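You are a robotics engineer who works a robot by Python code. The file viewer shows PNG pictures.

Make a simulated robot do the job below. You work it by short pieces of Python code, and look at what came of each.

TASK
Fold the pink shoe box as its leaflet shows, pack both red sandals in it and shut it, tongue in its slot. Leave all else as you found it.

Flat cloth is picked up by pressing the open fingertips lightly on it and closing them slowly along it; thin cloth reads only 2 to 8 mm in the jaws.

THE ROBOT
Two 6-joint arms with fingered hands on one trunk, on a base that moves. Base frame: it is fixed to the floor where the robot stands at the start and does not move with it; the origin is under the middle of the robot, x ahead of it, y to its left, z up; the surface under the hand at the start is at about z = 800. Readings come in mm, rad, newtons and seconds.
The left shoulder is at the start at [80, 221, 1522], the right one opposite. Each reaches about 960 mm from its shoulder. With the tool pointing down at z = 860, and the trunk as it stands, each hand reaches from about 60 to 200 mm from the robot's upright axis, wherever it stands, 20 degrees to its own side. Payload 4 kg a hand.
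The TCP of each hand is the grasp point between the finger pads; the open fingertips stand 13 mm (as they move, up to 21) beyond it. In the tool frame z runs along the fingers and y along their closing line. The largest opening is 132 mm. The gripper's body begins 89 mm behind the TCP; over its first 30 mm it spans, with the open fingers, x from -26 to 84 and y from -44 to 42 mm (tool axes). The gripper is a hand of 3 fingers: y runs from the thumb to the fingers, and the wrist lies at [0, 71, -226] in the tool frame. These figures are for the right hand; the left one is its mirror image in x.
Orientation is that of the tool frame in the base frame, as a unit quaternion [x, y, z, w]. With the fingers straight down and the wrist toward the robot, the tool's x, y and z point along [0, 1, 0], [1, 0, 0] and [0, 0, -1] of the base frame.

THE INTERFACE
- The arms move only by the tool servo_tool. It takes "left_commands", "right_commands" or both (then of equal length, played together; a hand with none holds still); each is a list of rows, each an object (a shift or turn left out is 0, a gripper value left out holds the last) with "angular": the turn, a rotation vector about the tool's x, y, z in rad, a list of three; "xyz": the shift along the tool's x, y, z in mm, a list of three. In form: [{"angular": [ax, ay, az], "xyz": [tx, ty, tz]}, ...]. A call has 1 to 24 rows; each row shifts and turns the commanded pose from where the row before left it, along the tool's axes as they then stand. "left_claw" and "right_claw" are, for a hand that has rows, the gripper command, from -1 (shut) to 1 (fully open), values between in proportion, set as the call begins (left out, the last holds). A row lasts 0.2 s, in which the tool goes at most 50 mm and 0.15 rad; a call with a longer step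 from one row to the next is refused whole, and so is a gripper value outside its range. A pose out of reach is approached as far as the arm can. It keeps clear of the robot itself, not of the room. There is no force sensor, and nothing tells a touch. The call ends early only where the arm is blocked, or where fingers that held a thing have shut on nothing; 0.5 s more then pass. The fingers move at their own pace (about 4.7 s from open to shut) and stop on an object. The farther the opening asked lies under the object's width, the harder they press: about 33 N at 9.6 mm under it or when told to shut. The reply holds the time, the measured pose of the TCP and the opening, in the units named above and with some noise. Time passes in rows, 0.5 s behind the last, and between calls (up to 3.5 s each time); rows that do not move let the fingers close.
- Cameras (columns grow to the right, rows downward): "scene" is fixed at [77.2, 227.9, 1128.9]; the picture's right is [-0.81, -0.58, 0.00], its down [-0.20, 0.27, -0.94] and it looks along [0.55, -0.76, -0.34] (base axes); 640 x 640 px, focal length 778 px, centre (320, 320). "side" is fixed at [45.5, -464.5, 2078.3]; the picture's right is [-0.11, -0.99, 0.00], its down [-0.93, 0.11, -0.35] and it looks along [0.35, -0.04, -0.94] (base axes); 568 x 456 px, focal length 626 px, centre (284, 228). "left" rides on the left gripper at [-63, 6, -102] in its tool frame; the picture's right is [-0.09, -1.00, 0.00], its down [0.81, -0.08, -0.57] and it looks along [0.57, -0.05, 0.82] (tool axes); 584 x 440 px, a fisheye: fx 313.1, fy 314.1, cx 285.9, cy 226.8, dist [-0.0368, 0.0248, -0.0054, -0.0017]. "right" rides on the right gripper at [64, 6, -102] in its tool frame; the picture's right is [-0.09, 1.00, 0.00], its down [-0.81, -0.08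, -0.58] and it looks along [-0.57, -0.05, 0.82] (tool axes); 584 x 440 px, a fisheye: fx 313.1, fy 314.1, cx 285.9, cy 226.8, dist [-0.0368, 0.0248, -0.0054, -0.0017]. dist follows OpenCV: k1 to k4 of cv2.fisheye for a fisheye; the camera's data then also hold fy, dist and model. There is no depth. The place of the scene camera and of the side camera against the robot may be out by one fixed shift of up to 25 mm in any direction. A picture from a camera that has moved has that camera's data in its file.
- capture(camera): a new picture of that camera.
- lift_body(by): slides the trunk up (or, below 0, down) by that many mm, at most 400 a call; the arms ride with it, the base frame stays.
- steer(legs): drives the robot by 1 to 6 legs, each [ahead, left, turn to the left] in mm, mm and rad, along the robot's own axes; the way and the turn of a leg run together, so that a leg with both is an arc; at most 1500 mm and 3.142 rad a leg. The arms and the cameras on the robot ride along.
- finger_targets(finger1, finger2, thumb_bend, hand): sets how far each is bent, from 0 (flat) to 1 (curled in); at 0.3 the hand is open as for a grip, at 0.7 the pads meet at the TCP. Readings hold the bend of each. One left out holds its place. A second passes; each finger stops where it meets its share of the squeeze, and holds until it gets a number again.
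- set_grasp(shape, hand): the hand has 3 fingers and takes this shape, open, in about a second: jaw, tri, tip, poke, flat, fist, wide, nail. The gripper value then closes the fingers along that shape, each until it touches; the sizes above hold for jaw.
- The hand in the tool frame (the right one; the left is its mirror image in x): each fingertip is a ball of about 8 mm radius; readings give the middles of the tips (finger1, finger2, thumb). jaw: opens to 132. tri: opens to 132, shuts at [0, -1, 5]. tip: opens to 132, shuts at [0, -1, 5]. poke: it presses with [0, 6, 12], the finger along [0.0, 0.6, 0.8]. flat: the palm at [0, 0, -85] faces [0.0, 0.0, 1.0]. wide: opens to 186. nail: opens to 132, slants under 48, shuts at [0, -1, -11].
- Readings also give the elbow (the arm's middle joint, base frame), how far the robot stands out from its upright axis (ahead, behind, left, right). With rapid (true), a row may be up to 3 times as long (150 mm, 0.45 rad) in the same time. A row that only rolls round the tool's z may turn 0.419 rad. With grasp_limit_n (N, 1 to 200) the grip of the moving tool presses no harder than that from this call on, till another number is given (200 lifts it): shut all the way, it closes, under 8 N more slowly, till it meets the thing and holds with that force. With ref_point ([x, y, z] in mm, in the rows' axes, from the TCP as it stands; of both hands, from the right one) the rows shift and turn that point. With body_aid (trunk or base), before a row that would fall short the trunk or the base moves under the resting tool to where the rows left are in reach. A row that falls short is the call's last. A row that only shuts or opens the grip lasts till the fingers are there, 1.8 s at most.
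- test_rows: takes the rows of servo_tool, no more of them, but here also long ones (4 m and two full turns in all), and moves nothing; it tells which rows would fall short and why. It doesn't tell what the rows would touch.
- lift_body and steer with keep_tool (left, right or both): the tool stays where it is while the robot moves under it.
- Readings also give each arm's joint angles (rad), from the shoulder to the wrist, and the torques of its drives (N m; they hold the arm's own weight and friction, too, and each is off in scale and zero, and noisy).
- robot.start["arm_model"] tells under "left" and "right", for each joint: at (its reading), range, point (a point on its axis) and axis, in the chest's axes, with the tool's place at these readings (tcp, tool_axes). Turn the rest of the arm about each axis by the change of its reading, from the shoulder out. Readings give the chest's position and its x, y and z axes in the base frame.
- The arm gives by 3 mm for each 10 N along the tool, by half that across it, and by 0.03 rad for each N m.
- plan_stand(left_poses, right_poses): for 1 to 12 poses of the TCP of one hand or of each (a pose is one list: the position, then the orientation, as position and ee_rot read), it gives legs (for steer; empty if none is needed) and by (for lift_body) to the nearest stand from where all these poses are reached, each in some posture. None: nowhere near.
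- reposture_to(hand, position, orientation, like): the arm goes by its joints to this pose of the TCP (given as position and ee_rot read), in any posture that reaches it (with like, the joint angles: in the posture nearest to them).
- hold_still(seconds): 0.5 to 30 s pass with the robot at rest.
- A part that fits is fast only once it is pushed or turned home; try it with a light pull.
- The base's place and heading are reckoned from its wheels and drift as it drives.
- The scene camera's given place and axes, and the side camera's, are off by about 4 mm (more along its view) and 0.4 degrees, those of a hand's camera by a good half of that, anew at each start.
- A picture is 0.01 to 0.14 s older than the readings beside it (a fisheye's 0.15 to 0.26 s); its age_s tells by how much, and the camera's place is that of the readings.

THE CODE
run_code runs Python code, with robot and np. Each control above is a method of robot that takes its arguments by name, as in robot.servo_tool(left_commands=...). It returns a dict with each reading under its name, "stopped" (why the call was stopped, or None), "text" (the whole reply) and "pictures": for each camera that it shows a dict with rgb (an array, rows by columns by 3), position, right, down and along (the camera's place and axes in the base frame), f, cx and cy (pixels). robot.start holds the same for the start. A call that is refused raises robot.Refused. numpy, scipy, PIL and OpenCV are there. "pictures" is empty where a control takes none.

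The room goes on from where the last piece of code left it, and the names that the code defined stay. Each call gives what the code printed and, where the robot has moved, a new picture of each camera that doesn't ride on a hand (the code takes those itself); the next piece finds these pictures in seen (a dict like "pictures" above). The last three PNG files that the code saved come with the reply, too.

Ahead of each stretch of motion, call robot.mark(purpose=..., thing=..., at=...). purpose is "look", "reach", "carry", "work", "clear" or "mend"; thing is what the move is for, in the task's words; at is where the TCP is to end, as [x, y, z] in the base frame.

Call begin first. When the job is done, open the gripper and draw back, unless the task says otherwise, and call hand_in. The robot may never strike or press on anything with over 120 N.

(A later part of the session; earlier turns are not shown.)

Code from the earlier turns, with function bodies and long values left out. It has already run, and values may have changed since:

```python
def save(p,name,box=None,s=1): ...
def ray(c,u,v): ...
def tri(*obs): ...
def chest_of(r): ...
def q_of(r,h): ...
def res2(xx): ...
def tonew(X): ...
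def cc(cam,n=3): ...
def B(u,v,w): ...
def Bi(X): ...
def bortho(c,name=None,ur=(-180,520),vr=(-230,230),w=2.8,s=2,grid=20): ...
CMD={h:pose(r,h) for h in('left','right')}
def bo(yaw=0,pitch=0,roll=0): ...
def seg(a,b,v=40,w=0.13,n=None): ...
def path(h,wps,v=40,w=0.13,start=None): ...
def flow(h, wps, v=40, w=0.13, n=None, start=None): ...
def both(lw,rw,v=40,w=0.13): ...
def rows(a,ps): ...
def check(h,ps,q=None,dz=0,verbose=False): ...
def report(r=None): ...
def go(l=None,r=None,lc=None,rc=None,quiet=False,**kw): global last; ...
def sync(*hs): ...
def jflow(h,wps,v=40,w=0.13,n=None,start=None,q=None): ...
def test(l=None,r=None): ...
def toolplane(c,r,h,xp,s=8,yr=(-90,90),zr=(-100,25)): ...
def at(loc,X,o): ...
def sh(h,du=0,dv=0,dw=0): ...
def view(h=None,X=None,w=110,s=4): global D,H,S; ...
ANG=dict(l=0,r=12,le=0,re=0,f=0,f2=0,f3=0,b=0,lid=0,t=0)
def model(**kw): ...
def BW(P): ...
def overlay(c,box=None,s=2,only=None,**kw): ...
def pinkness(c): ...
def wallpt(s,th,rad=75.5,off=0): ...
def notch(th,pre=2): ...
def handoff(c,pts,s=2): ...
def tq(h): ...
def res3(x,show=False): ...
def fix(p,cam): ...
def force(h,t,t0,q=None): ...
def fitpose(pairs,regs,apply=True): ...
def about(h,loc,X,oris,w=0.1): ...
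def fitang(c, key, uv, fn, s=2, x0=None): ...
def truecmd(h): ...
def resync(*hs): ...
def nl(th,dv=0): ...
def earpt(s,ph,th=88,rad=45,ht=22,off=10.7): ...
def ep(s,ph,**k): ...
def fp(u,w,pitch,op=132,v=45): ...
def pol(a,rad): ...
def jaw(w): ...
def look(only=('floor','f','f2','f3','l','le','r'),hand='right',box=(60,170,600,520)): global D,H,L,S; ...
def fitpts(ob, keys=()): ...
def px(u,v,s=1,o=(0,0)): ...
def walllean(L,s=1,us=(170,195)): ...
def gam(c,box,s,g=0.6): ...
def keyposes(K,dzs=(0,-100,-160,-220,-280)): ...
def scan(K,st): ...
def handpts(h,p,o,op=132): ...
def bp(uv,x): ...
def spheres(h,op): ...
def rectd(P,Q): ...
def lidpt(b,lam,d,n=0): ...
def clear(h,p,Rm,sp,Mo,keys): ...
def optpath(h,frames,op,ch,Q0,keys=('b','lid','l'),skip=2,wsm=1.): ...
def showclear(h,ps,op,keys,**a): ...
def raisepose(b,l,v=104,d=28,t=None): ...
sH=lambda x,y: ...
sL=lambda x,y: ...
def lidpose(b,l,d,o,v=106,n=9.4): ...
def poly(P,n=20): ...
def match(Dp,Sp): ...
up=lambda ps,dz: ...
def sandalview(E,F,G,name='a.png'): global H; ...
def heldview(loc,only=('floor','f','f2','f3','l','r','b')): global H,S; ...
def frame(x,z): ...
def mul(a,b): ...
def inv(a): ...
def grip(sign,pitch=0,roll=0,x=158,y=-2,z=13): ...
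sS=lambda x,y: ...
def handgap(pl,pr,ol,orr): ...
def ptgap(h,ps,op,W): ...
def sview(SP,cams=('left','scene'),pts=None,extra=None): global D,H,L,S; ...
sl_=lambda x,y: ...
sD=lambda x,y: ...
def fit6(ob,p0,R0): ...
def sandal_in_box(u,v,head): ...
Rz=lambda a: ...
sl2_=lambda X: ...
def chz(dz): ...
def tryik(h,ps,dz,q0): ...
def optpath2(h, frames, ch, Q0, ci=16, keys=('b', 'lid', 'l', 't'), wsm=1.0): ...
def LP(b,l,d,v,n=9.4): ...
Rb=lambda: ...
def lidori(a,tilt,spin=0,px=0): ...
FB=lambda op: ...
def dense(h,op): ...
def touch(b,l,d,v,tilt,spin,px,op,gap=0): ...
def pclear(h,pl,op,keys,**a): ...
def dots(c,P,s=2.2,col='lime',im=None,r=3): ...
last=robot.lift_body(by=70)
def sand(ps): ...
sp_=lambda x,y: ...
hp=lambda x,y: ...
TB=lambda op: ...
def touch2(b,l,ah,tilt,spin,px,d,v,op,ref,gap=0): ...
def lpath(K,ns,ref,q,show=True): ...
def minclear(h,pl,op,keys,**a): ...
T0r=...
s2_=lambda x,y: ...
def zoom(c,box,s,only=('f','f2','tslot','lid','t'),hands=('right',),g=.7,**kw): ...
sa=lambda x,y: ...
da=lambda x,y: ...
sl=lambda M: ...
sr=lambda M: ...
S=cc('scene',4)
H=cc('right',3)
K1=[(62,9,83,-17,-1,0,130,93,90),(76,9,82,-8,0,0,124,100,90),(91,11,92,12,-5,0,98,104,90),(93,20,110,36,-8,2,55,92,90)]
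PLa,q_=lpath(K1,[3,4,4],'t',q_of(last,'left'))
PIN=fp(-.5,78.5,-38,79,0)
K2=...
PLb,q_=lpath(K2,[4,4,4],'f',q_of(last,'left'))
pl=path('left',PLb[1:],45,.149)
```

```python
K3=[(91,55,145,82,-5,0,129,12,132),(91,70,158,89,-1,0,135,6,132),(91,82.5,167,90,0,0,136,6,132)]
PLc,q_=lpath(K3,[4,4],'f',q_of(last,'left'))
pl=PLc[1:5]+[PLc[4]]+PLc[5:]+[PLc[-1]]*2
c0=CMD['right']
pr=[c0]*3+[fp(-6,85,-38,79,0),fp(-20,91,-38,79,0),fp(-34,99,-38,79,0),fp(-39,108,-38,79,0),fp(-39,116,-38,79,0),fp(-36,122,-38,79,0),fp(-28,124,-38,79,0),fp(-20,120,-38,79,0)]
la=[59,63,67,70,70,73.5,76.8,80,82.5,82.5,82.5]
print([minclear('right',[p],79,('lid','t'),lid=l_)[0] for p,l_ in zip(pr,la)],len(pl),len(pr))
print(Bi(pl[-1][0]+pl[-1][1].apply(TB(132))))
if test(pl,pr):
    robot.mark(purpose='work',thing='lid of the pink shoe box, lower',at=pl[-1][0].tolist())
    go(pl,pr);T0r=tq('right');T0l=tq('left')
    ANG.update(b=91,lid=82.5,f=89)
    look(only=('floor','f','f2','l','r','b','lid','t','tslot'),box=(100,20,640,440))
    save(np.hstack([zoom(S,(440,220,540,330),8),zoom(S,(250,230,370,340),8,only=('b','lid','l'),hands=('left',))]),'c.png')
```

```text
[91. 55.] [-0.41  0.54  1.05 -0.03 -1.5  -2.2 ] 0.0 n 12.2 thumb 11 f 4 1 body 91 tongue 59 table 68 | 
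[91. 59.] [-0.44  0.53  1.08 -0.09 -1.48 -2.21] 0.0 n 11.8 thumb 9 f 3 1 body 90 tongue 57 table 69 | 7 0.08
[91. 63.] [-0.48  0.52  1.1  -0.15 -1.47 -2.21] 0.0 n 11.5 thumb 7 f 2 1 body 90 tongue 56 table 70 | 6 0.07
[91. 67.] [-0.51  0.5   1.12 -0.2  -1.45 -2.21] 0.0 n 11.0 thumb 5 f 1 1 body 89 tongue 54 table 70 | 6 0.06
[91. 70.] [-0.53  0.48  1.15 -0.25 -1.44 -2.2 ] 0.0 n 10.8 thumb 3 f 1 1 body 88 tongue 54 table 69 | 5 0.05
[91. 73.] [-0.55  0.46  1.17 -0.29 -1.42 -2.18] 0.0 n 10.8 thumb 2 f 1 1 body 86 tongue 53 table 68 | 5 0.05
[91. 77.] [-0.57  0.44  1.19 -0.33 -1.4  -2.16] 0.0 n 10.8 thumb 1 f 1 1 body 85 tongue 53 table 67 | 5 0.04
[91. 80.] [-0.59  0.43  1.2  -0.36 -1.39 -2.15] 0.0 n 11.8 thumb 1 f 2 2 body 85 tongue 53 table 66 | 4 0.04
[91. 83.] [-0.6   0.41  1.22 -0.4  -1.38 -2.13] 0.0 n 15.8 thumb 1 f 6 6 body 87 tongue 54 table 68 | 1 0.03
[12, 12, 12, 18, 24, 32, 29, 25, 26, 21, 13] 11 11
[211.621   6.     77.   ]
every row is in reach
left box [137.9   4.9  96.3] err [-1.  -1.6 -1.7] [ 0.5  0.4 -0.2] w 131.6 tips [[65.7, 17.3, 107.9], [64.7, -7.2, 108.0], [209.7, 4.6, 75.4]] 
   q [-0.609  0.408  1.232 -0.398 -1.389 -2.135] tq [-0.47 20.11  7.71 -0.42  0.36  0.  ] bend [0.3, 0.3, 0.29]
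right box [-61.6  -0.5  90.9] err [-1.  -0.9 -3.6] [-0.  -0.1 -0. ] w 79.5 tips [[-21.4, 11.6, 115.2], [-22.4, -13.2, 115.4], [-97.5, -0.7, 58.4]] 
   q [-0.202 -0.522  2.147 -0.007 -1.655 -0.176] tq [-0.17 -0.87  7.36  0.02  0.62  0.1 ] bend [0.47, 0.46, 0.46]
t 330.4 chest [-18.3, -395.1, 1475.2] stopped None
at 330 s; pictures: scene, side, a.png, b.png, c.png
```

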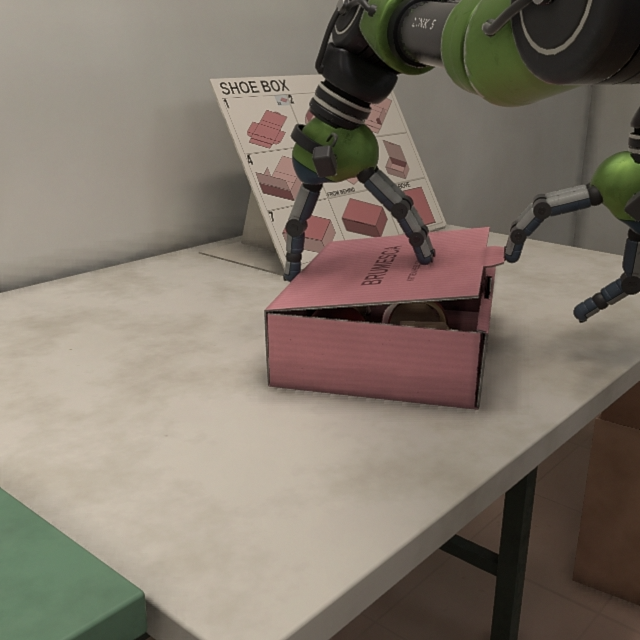

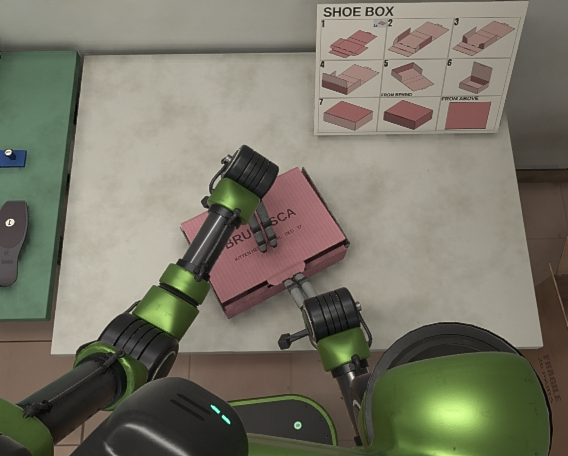

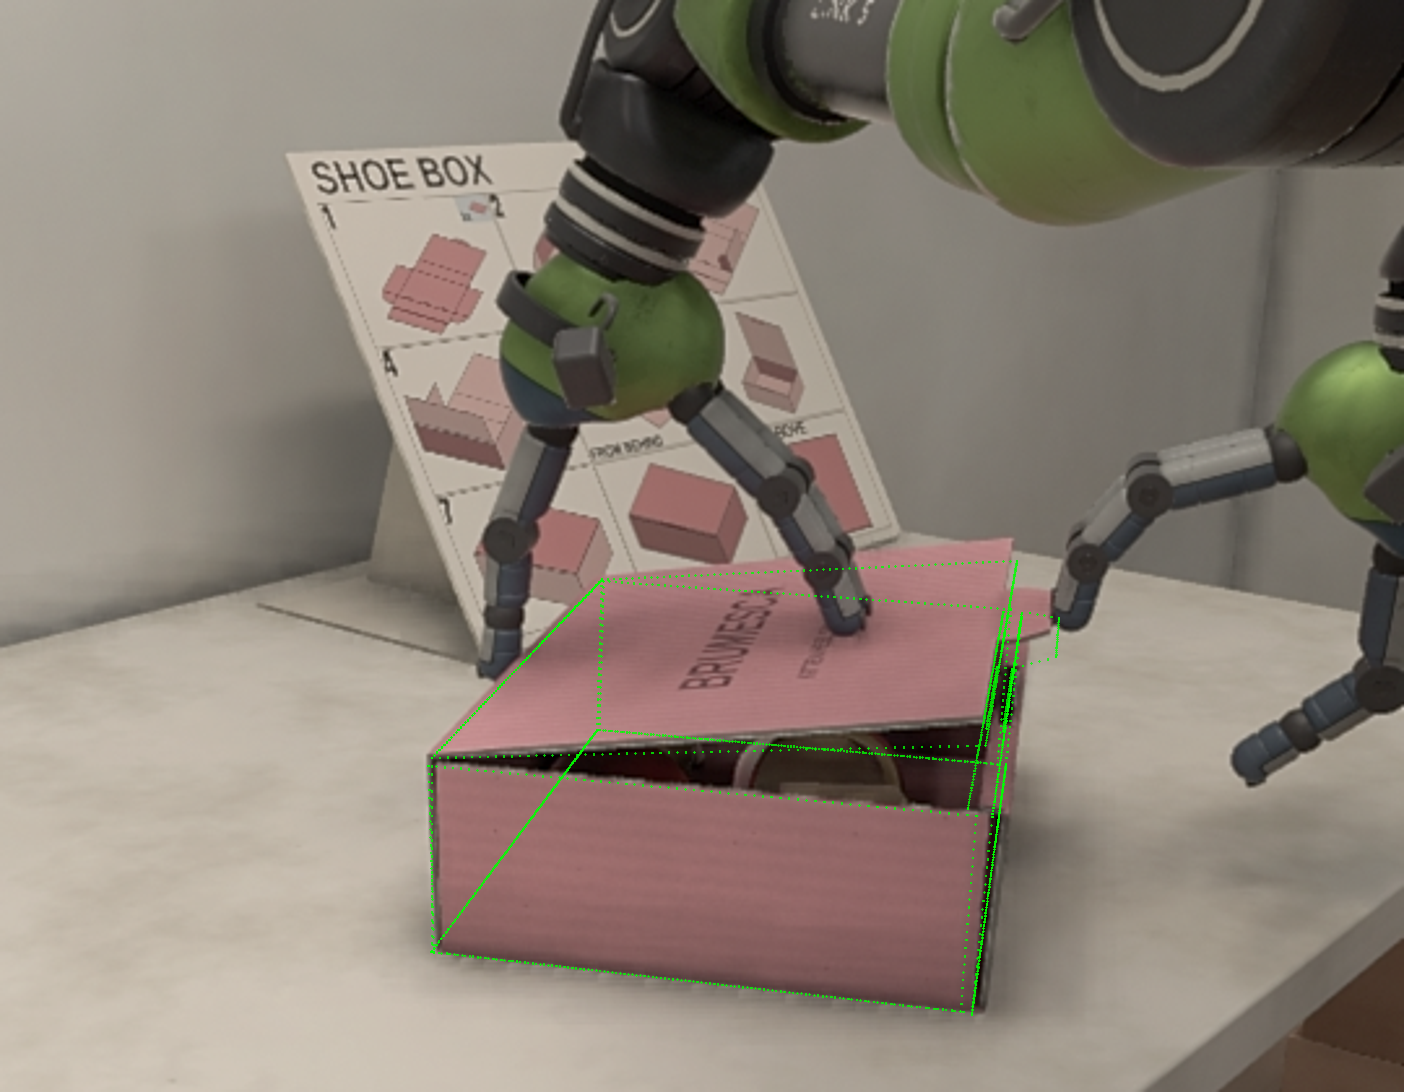

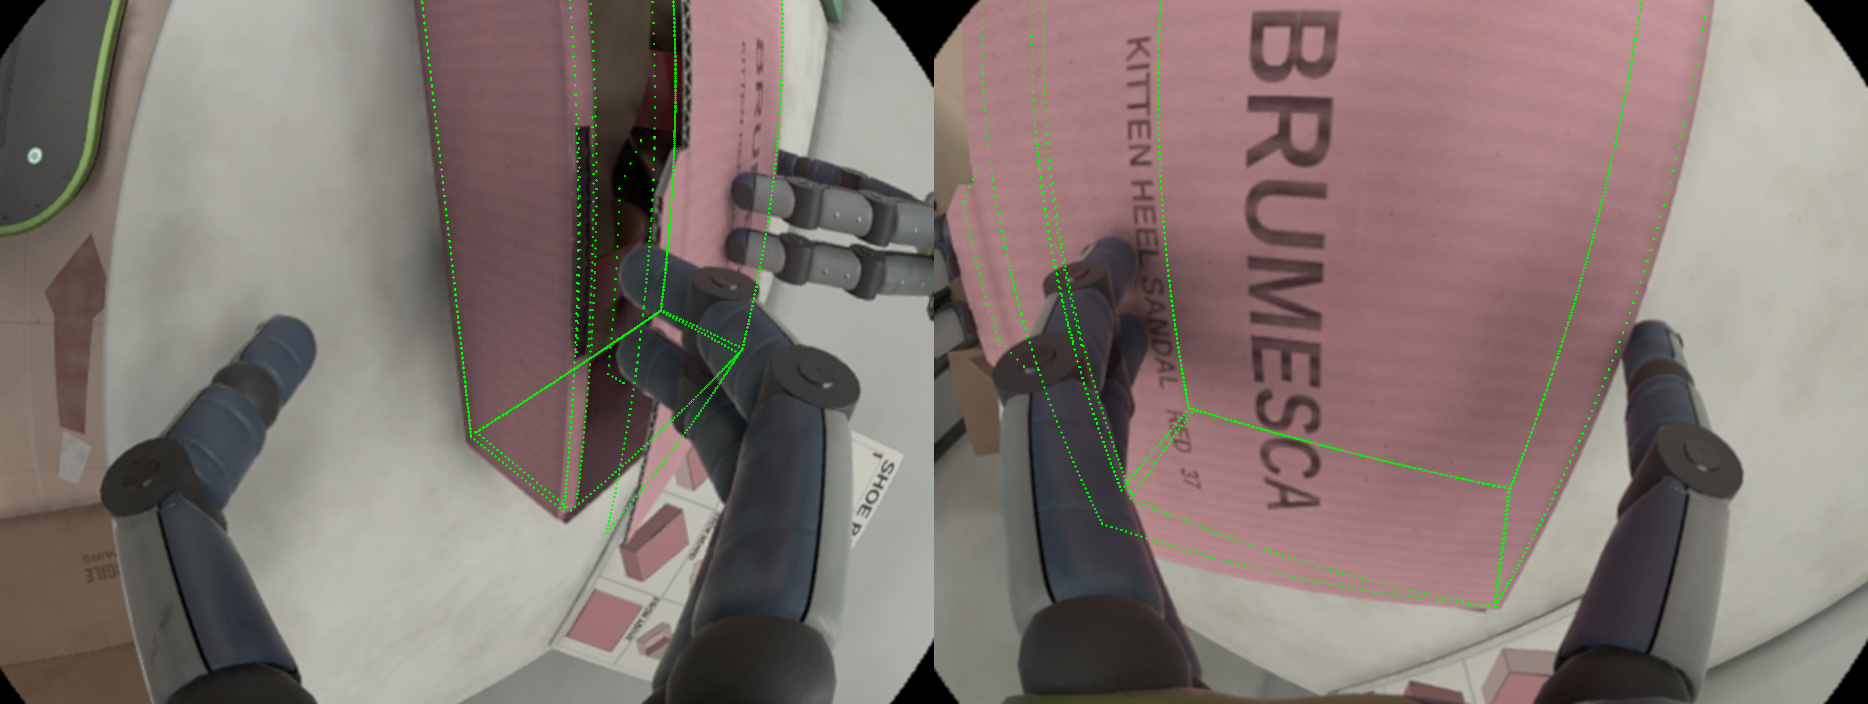

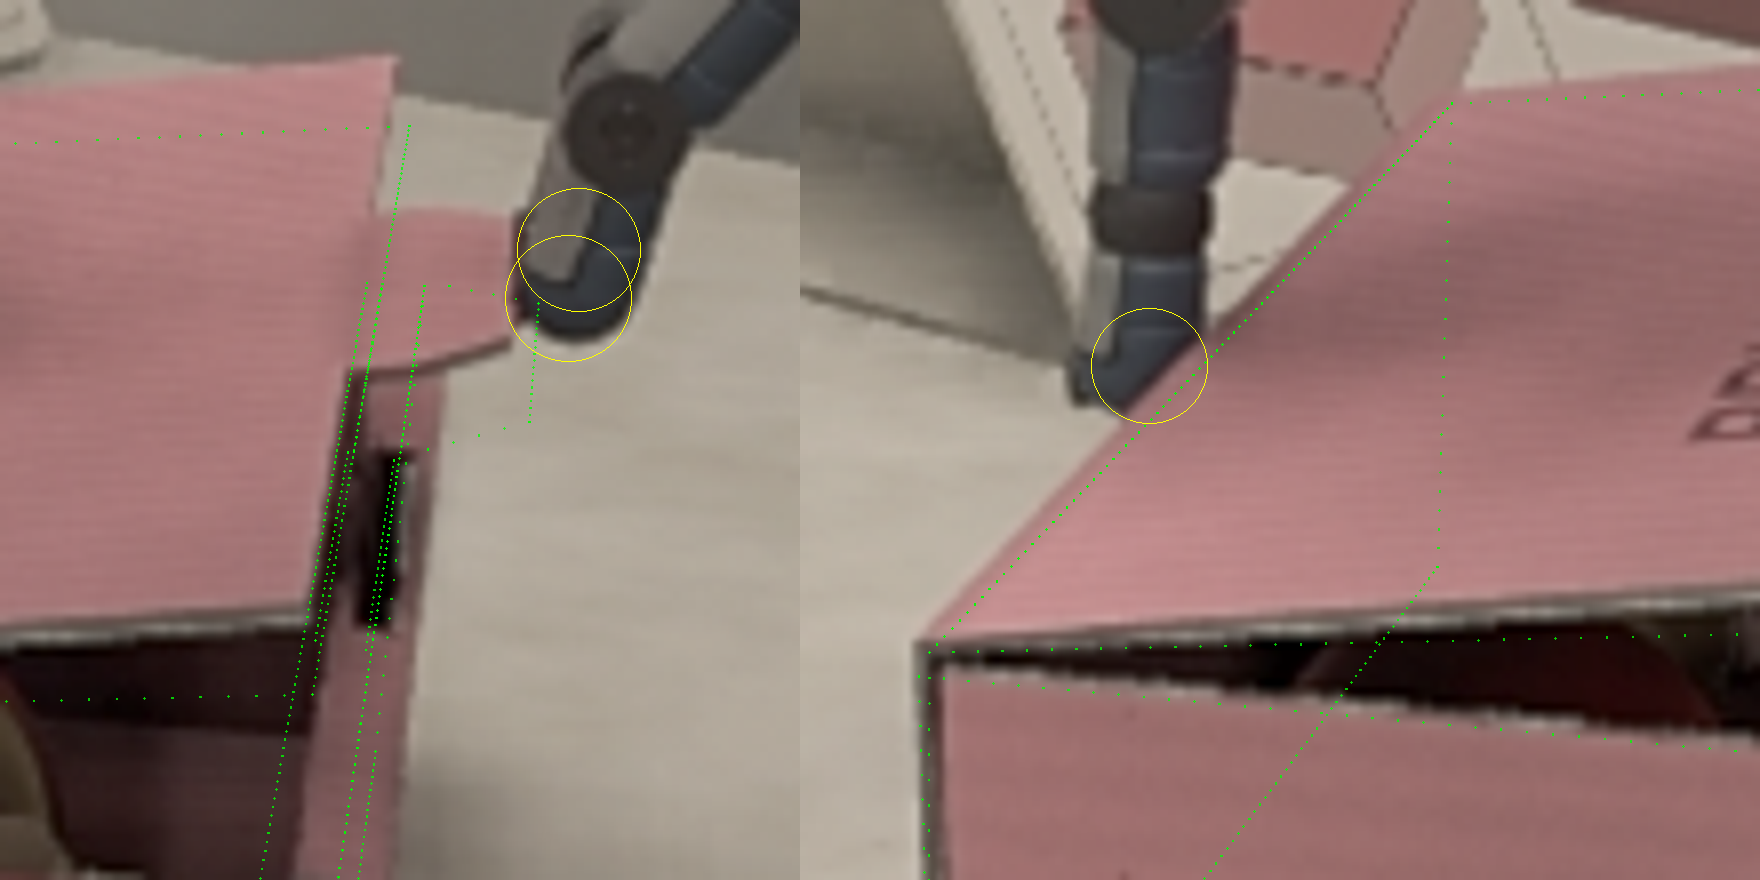

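```python
c1=lambda x,y:np.array([440+x/8-.5,220+y/8-.5]);c2=lambda x,y:np.array([250+x/8-.5,230+y/8-.5]);s3=lambda x,y:np.array([100+x/2.6-.5,20+y/2.6-.5])
fitpts([(S,c1(398,62),lambda M:M['lid'][2]),(S,c1(308,610),lambda M:M['lid'][1]),(S,c1(373,625),sl),(S,c1(396,452),sr),(S,c1(355,374),lambda M:M['t'][0]),(S,c1(510,343),lambda M:M['t'][2]),
 (S,c2(130,650),lambda M:M['b'][1]),(S,c2(143,668),lambda M:M['l'][2]),(S,s3(439,949),(201,137,1.4)),(S,s3(983,1008),(0,138,1.4)),
 (H,hp(467,438),(-1.3,-138,1)),(H,hp(583,127),sl),(H,hp(580,356),sr),(H,hp(686,148),lambda M:M['t'][0])],keys=('b','lid','f'))
report()
def uw(c,px,v):
    o=Bi(np.array(c['position'],float));d=Bi(np.array(c['position'],float)+ray(c,px))-o;return (o+d*(v-o[1])/d[1])[[0,2]]
S=cc('scene',8)
save(np.hstack([zoom(S,(465,235,535,315),12),gam(S,(465,235,535,315),12,.55)]),'a.png')
H=cc('right',3);save(np.hstack([zoom(H,(330,60,470,260),5),gam(H,(330,60,470,260),5,.6)]),'b.png')
print(model()['t'].round(1),model()['tslot'].round(1))
```

```text
[ 381.42 -524.82   38.34   88.87   81.97   88.15] res [-0.3  0.1 -0.1 -0.  -0.4  0.8 -0.2 -1.  -1.2  0.2  1.2 -0.6  0.1  0.   0.1  1.   0.1  1.2 -1.1  1.9  0.3  1.7 -0.2 -1.   0.3  1.3 -0.2  0.2]
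left box [140.    6.   96.3] err [-1.  -1.6 -1.7] [ 0.5  0.4 -0.2] w 131.6 tips [[67.8, 18.8, 107.9], [66.7, -5.6, 108.0], [211.8, 5.3, 75.4]] 
   q [-0.609  0.408  1.232 -0.398 -1.389 -2.135] tq [-0.47 20.11  7.71 -0.42  0.36  0.  ] bend [0.3, 0.3, 0.29]
right box [-59.6   1.7  90.9] err [-1.  -0.9 -3.6] [-0.  -0.1 -0. ] w 79.5 tips [[-19.3, 13.6, 115.2], [-20.4, -11.2, 115.4], [-95.5, 1.7, 58.4]] 
   q [-0.202 -0.522  2.147 -0.007 -1.655 -0.176] tq [-0.17 -0.87  7.36  0.02  0.62  0.1 ] bend [0.47, 0.46, 0.46]
t 330.4 chest [-18.3, -395.1, 1475.2] stopped None
[[  7.1  40.  110.4]
 [ -1.8  40.  111.9]
 [-13.7  29.  113.8]
 [-13.7 -29.  113.8]
 [ -1.8 -40.  111.9]
 [  7.1 -40.  110.4]] [[ -1.7  42.5  76.4]
 [  4.5  42.5  77.2]
 [  4.5 -42.5  77.2]
 [ -1.7 -42.5  76.4]]
at 330 s; pictures: a.png, b.png
```

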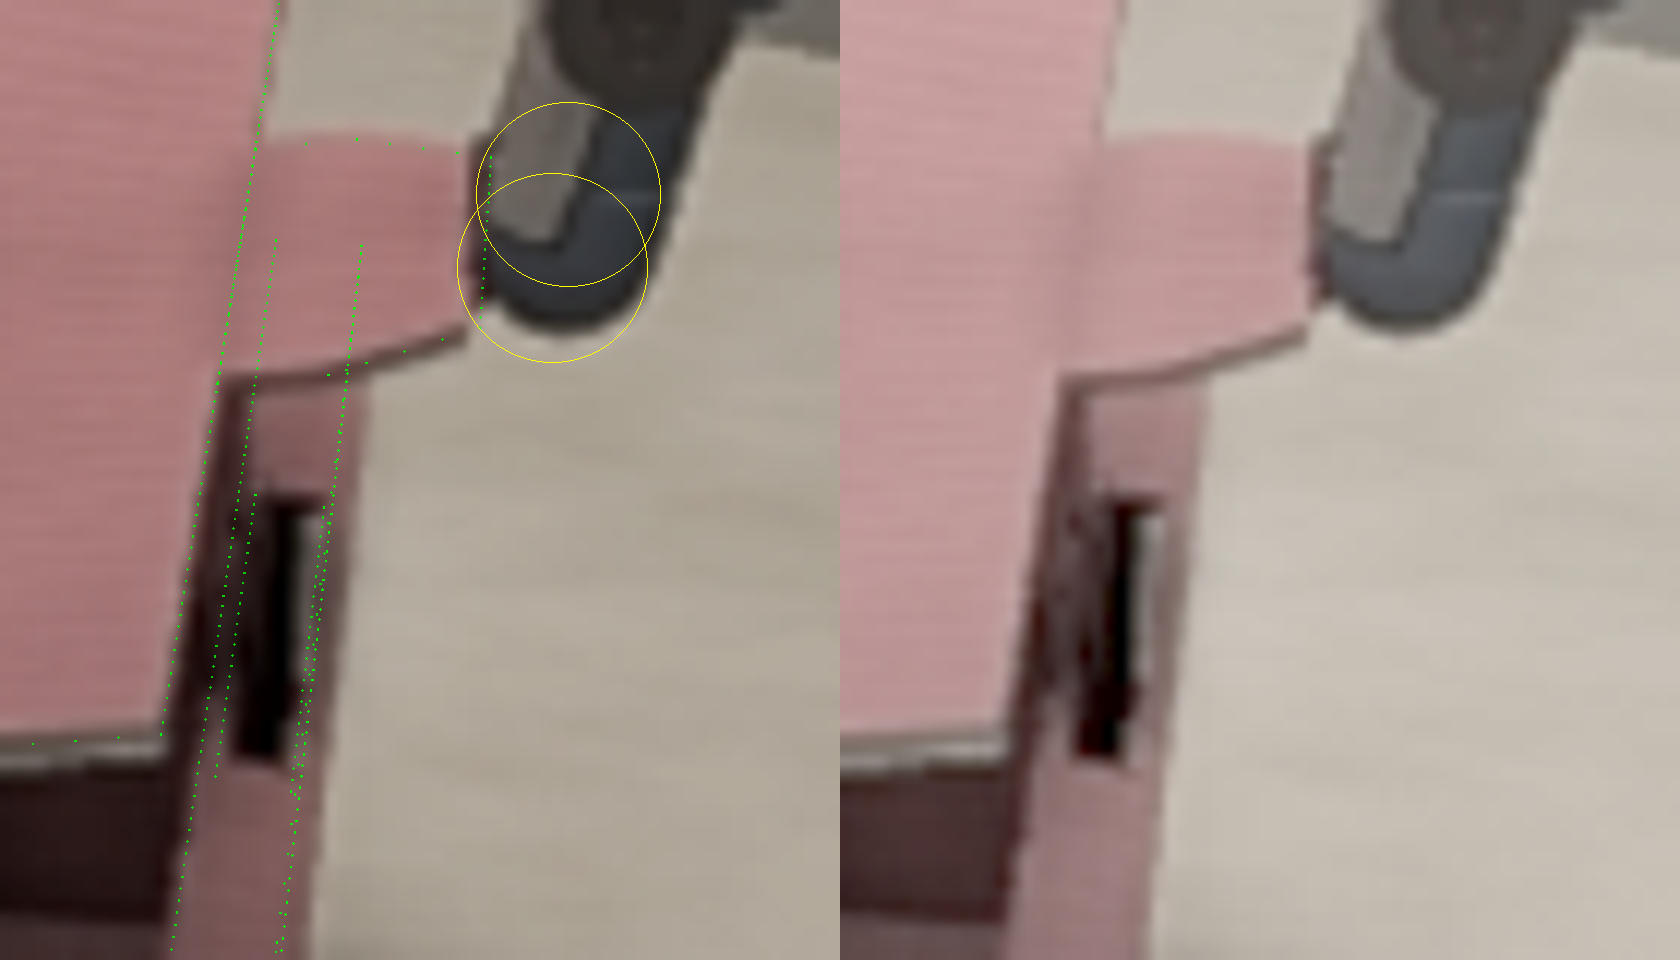

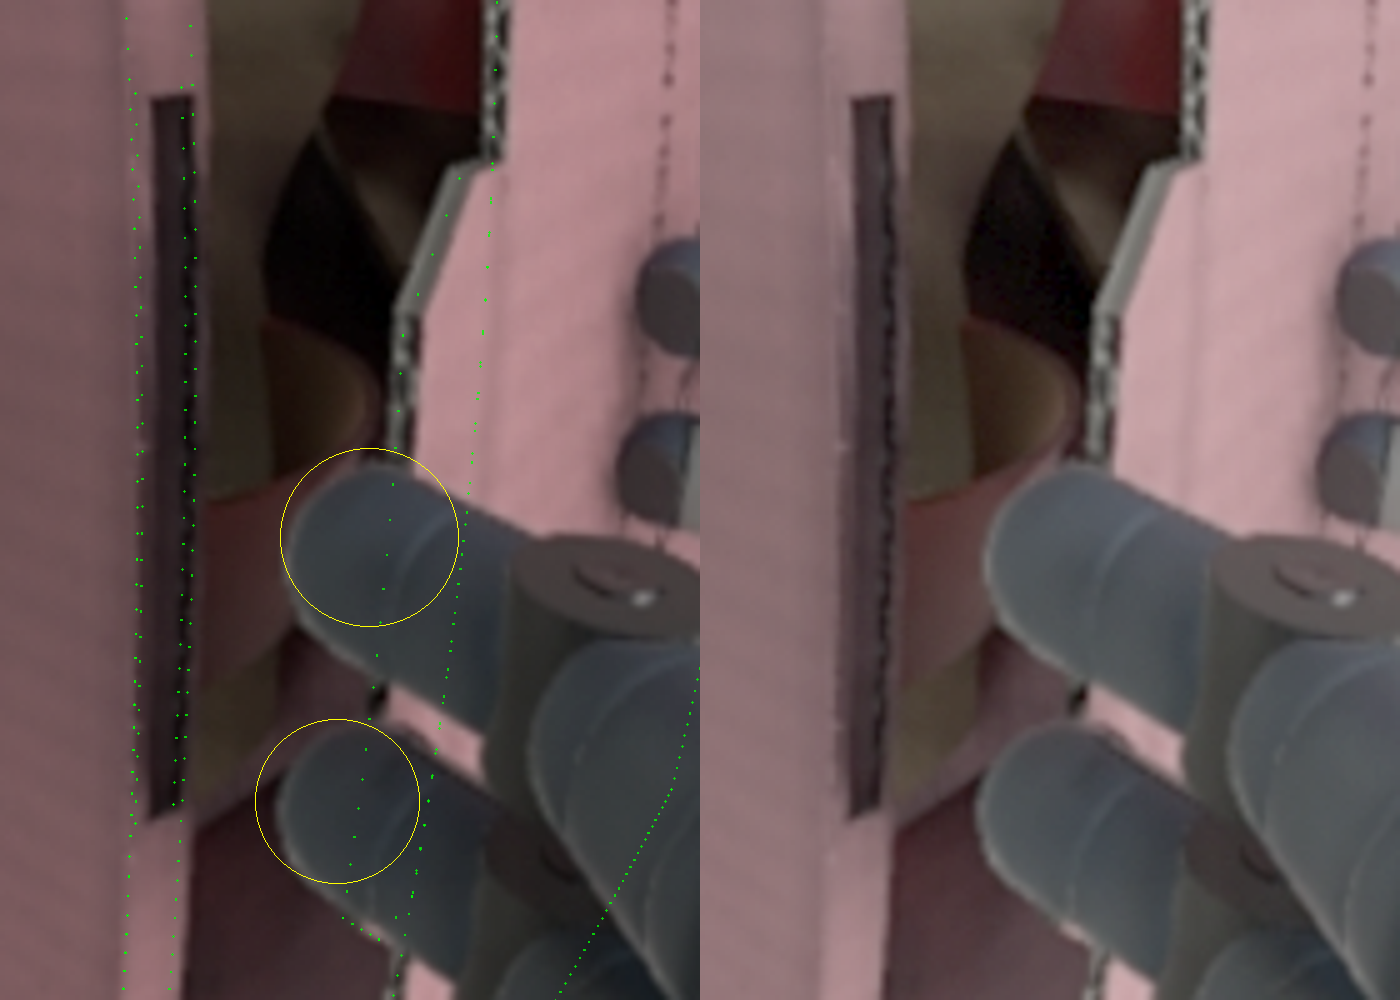

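```python
def uw(c,px,v):
    P=np.array(c['position'],float);o=Bi(P);d=Bi(P+ray(c,*px))-o;return (o+d*(v-o[1])/d[1])[[0,2]].round(1)
z=lambda x,y:(465+x/12-.5,235+y/12-.5)
for n,p,v in(('slot in near',(232,760),42.5),('slot out near',(283,762),42.5),('slot in far',(270,495),-42.5),('slot out far',(326,497),-42.5),('outer',(322,775),42.5),('K',(222,382),40),('lidcorner',(165,748),136.5),('tip',(467,335),29),('ball',(563,260),13.6),('nail',(474,300),17)):
    print(n,uw(S,z(*p),v))
zh=lambda x,y:(330+x/5-.5,60+y/5-.5)
for n,p,q in(('slot out near',(283,762),(152,100)),('slot in near',(232,760),(193,96)),('slot out far',(326,497),(148,820)),('K',(222,382),(491,158)),('tip',(467,335),(407,313))):
    print(n,Bi(tri([(S,z(*p)),(H,zh(*q))])[0] if isinstance(tri([(S,z(*p)),(H,zh(*q))]),tuple) else tri([(S,z(*p)),(H,zh(*q))])).round(1))
```

```text
slot in near [ 3.3 78.8]
slot out near [-0.9 79. ]
slot in far [ 3.2 77.3]
slot out far [-1.8 77.5]
outer [-4.1 78.1]
K [  6.7 110.6]
lidcorner [  6.7 109.4]
tip [-12.7 113.1]
ball [-20.1 116. ]
nail [-13.1 112.9]
Traceback (most recent call last):
  File "code162", line 8, in <module>
    print(n,Bi(tri([(S,z(*p)),(H,zh(*q))])[0] if isinstance(tri([(S,z(*p)),(H,zh(*q))]),tuple) else tri([(S,z(*p)),(H,zh(*q))])).round(1))
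                                                            ~~~^^^^^^^^^^^^^^^^^^^^^^^^
  File "code2", line 27, in tri
    for c,u,v in obs:
        ^^^^^
ValueError: not enough values to unpack (expected 3, got 2)
at 330 s; pictures: none, as the robot has not moved
```

```python
def LT(u,w,a,v=6): return at(TB(132),B(u,v,w),lidori(a,90))
def RB(u,w,p=-38): return fp(u,w,p,79,0)
print(Bi(CMD['left'][0]+CMD['left'][1].apply(TB(132))),Bi(CMD['right'][0]+CMD['right'][1].apply(jaw(79))))
def prof(name='a.png'):
    global S,H
    S=cc('scene',8);H=cc('right',3)
    save(np.hstack([zoom(S,(465,245,535,325),12),gam(S,(465,245,535,325),12,.55)]),'a.png')
    save(np.hstack([gam(H,(330,50,490,290),4,.6),zoom(S,(240,230,360,390),6,only=('b','lid','l'),hands=('left',))]),'b.png')
    print('F right',(Rb().inv().apply(force('right',tq('right'),T0r))).round(1),'F left',(Rb().inv().apply(force('left',tq('left'),T0l))).round(1))
z=lambda x,y:(465+x/12-.5,245+y/12-.5)
pl=[LT(213.5,75,167.6),LT(213.2,73.3,168.3)]+[LT(213.2,73.3,168.3)]*3+[LT(212.2,73.3,168.3),LT(211.2,73.3,168.3),LT(210.2,73.3,168.3)]
pr=[RB(-17.5,122),RB(-13,120),RB(-11.5,112),RB(-12.3,103),RB(-13,94),RB(-14.5,87.5),RB(-16.3,83.5),RB(-17.3,80.5),RB(-17,77.8)]
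robot.mark(purpose='work',thing='tongue of the lid, bend down',at=pr[-1][0].tolist())
go(pl,pr);ANG.update(b=91,lid=88,t=35);prof()
```

```text
[213.704   6.722  77.   ] [-17.946   2.003 120.   ]
left box [140.5   6.   92. ] err [ 2.7  1.1 -0.6] [ 0.5 -0.3  0. ] w 131.3 tips [[67.9, 18.2, 101.0], [67.0, -6.3, 101.2], [213.6, 6.9, 73.1]] 
   q [-0.621  0.393  1.241 -0.433 -1.368 -2.105] tq [-1.72 17.71  7.45  1.22 -0.52  0.05] bend [0.3, 0.3, 0.28]
right box [-60.8  -1.   50.2] err [-2.8 -2.2 -2.1] [ 0.2 -0.6  0.1] w 80.0 tips [[-20.3, 11.3, 75.9], [-19.4, -12.5, 75.0], [-96.4, -1.3, 17.4]] 
   q [-0.18  -0.51   2.019 -0.005 -1.534 -0.208] tq [-0.18  0.76  7.58  0.2   0.89  0.13] bend [0.46, 0.46, 0.46]
t 332.8 chest [-18.1, -394.8, 1475.2] stopped None
F right [-2.3 -0.1  0.9] F left [ 5.9 -0.9 -0.6]
at 333 s; pictures: scene, side, a.png, b.png
```

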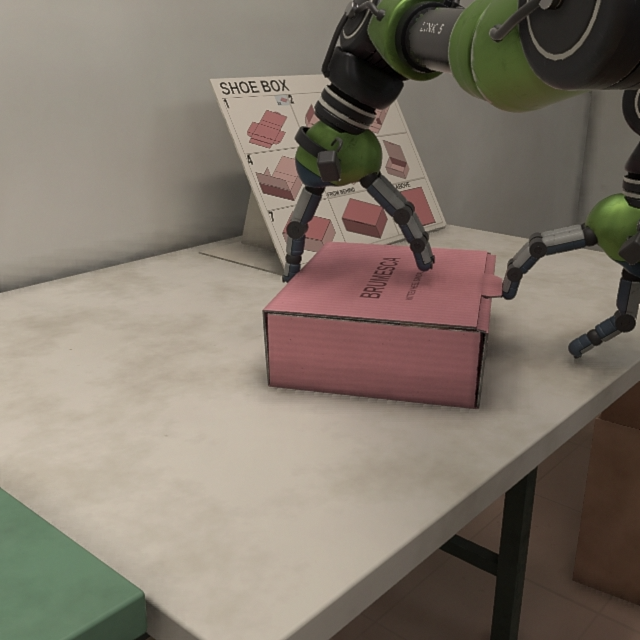

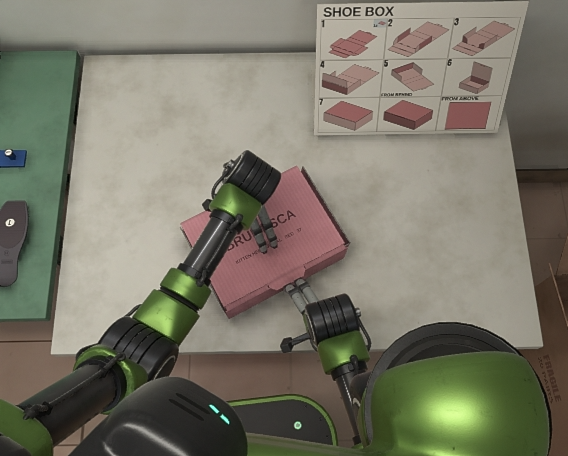

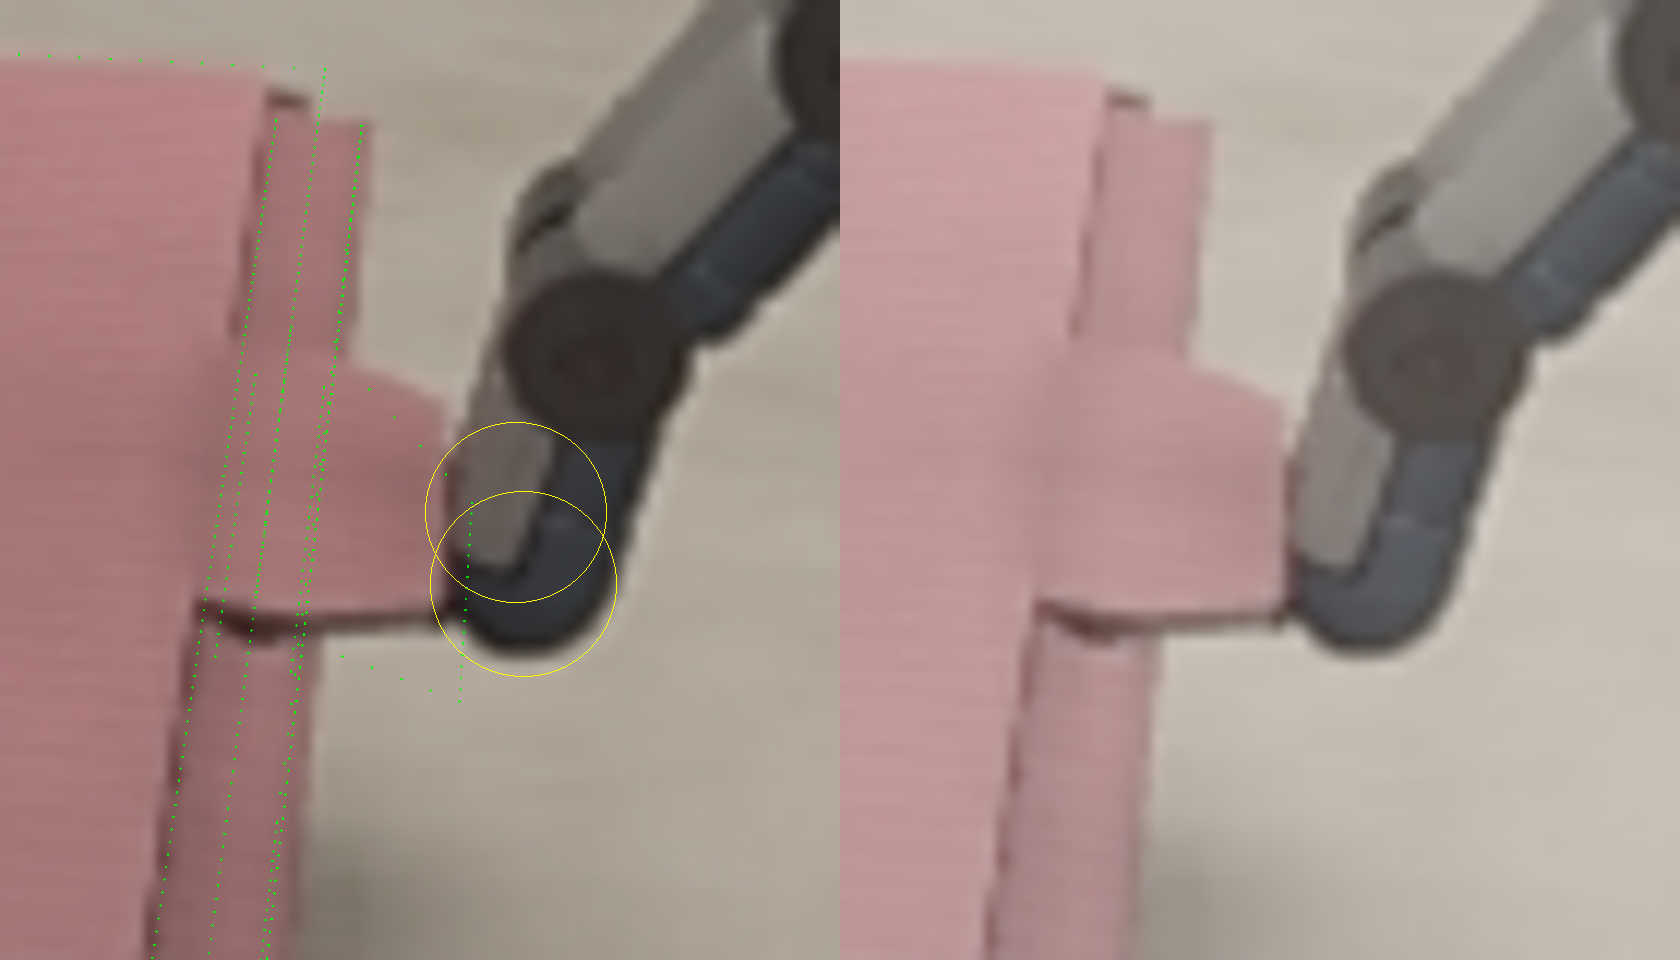

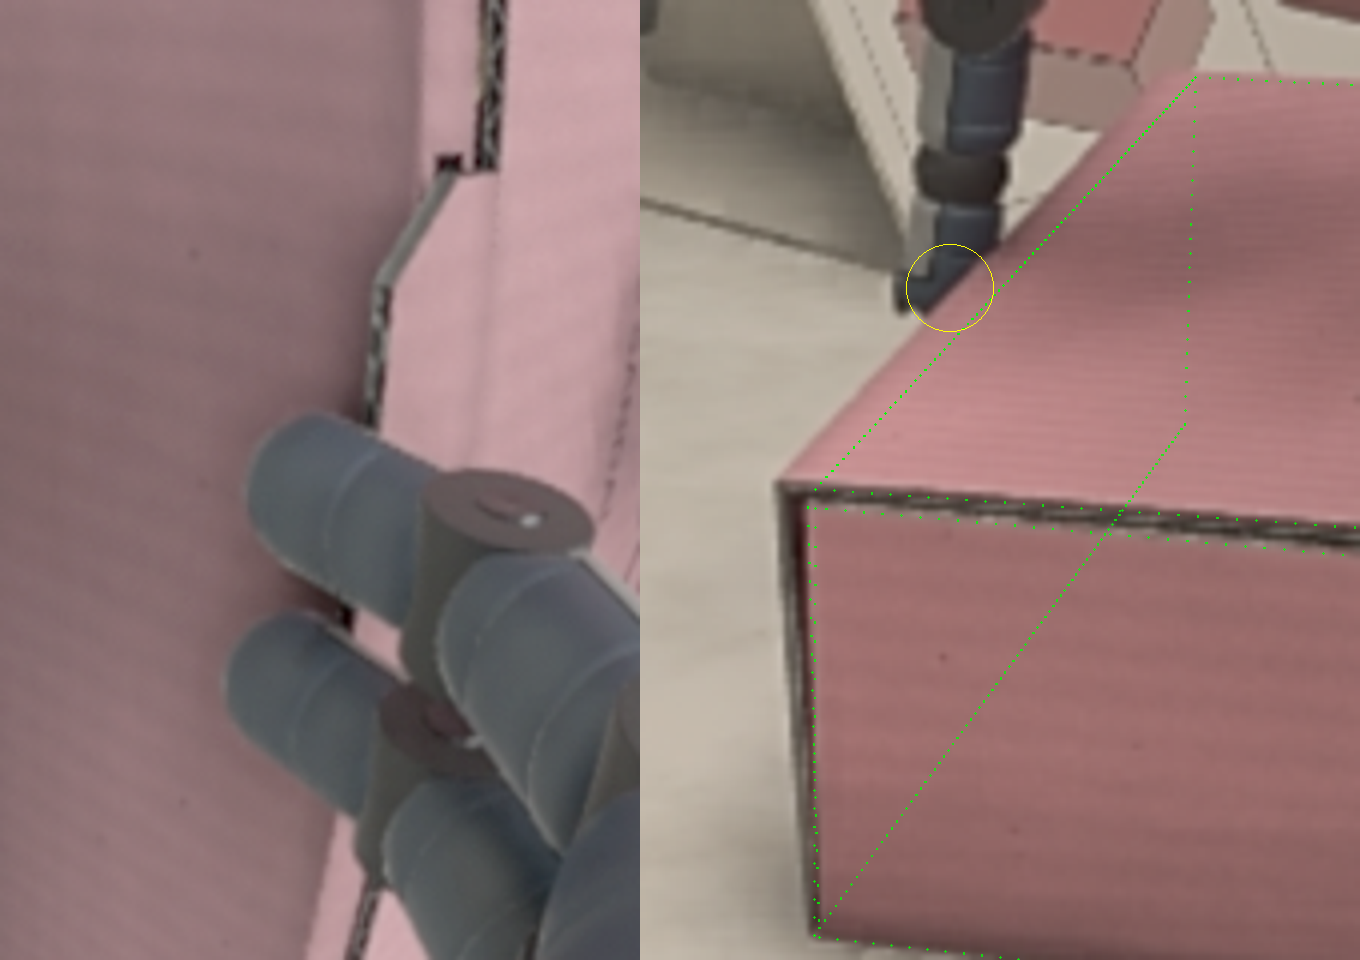

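```python
print('K',uw(S,z(197,608),40),'tip',uw(S,z(445,622),29),'ball',uw(S,z(525,582),11.3))
c0=CMD['right']
pl=[LT(210.5,73.3,171.3),LT(210.8,73,174.3),LT(210.5,73,175.3),LT(209,73,175.3),LT(207.5,73,175.3),LT(206.8,73,175.3)]
pr=[c0,c0,RB(-24,80),RB(-26,88),RB(-24,95),RB(-17,95),RB(-15,93)]
robot.mark(purpose='mend',thing='tongue of the lid',at=pr[-1][0].tolist())
go(pl,pr);T0r=tq('right');ANG.update(b=92,lid=87.6,t=4);prof()
```

```text
K [ 6.4 80.5] tip [-13.9  77.5] ball [-20.4  76.1]
left box [132.7   5.5  85.6] err [ 0.4 -0.4  2.3] [0.  0.4 0.2] w 131.0 tips [[59.4, 17.5, 86.8], [58.6, -7.0, 86.9], [207.3, 5.6, 74.9]] 
   q [-0.675  0.346  1.278 -0.541 -1.333 -2.026] tq [-0.09 16.26  5.67 -0.46  0.42  0.1 ] bend [0.3, 0.3, 0.3]
right box [-57.2  -0.3  65.2] err [-1.6 -1.  -2.3] [ 0.1 -0.1  0.2] w 79.3 tips [[-16.5, 12.0, 90.6], [-17.3, -12.4, 90.2], [-93.1, -0.6, 32.7]] 
   q [-0.19  -0.501  2.059 -0.007 -1.588 -0.197] tq [ 0.66 -1.01  7.01  0.04  0.25  0.07] bend [0.46, 0.46, 0.46]
t 335.9 chest [-18.7, -394.9, 1475.2] stopped None
F right [0. 0. 0.] F left [-1.3  0.2  7. ]
at 336 s; pictures: scene, side, a.png, b.png
```

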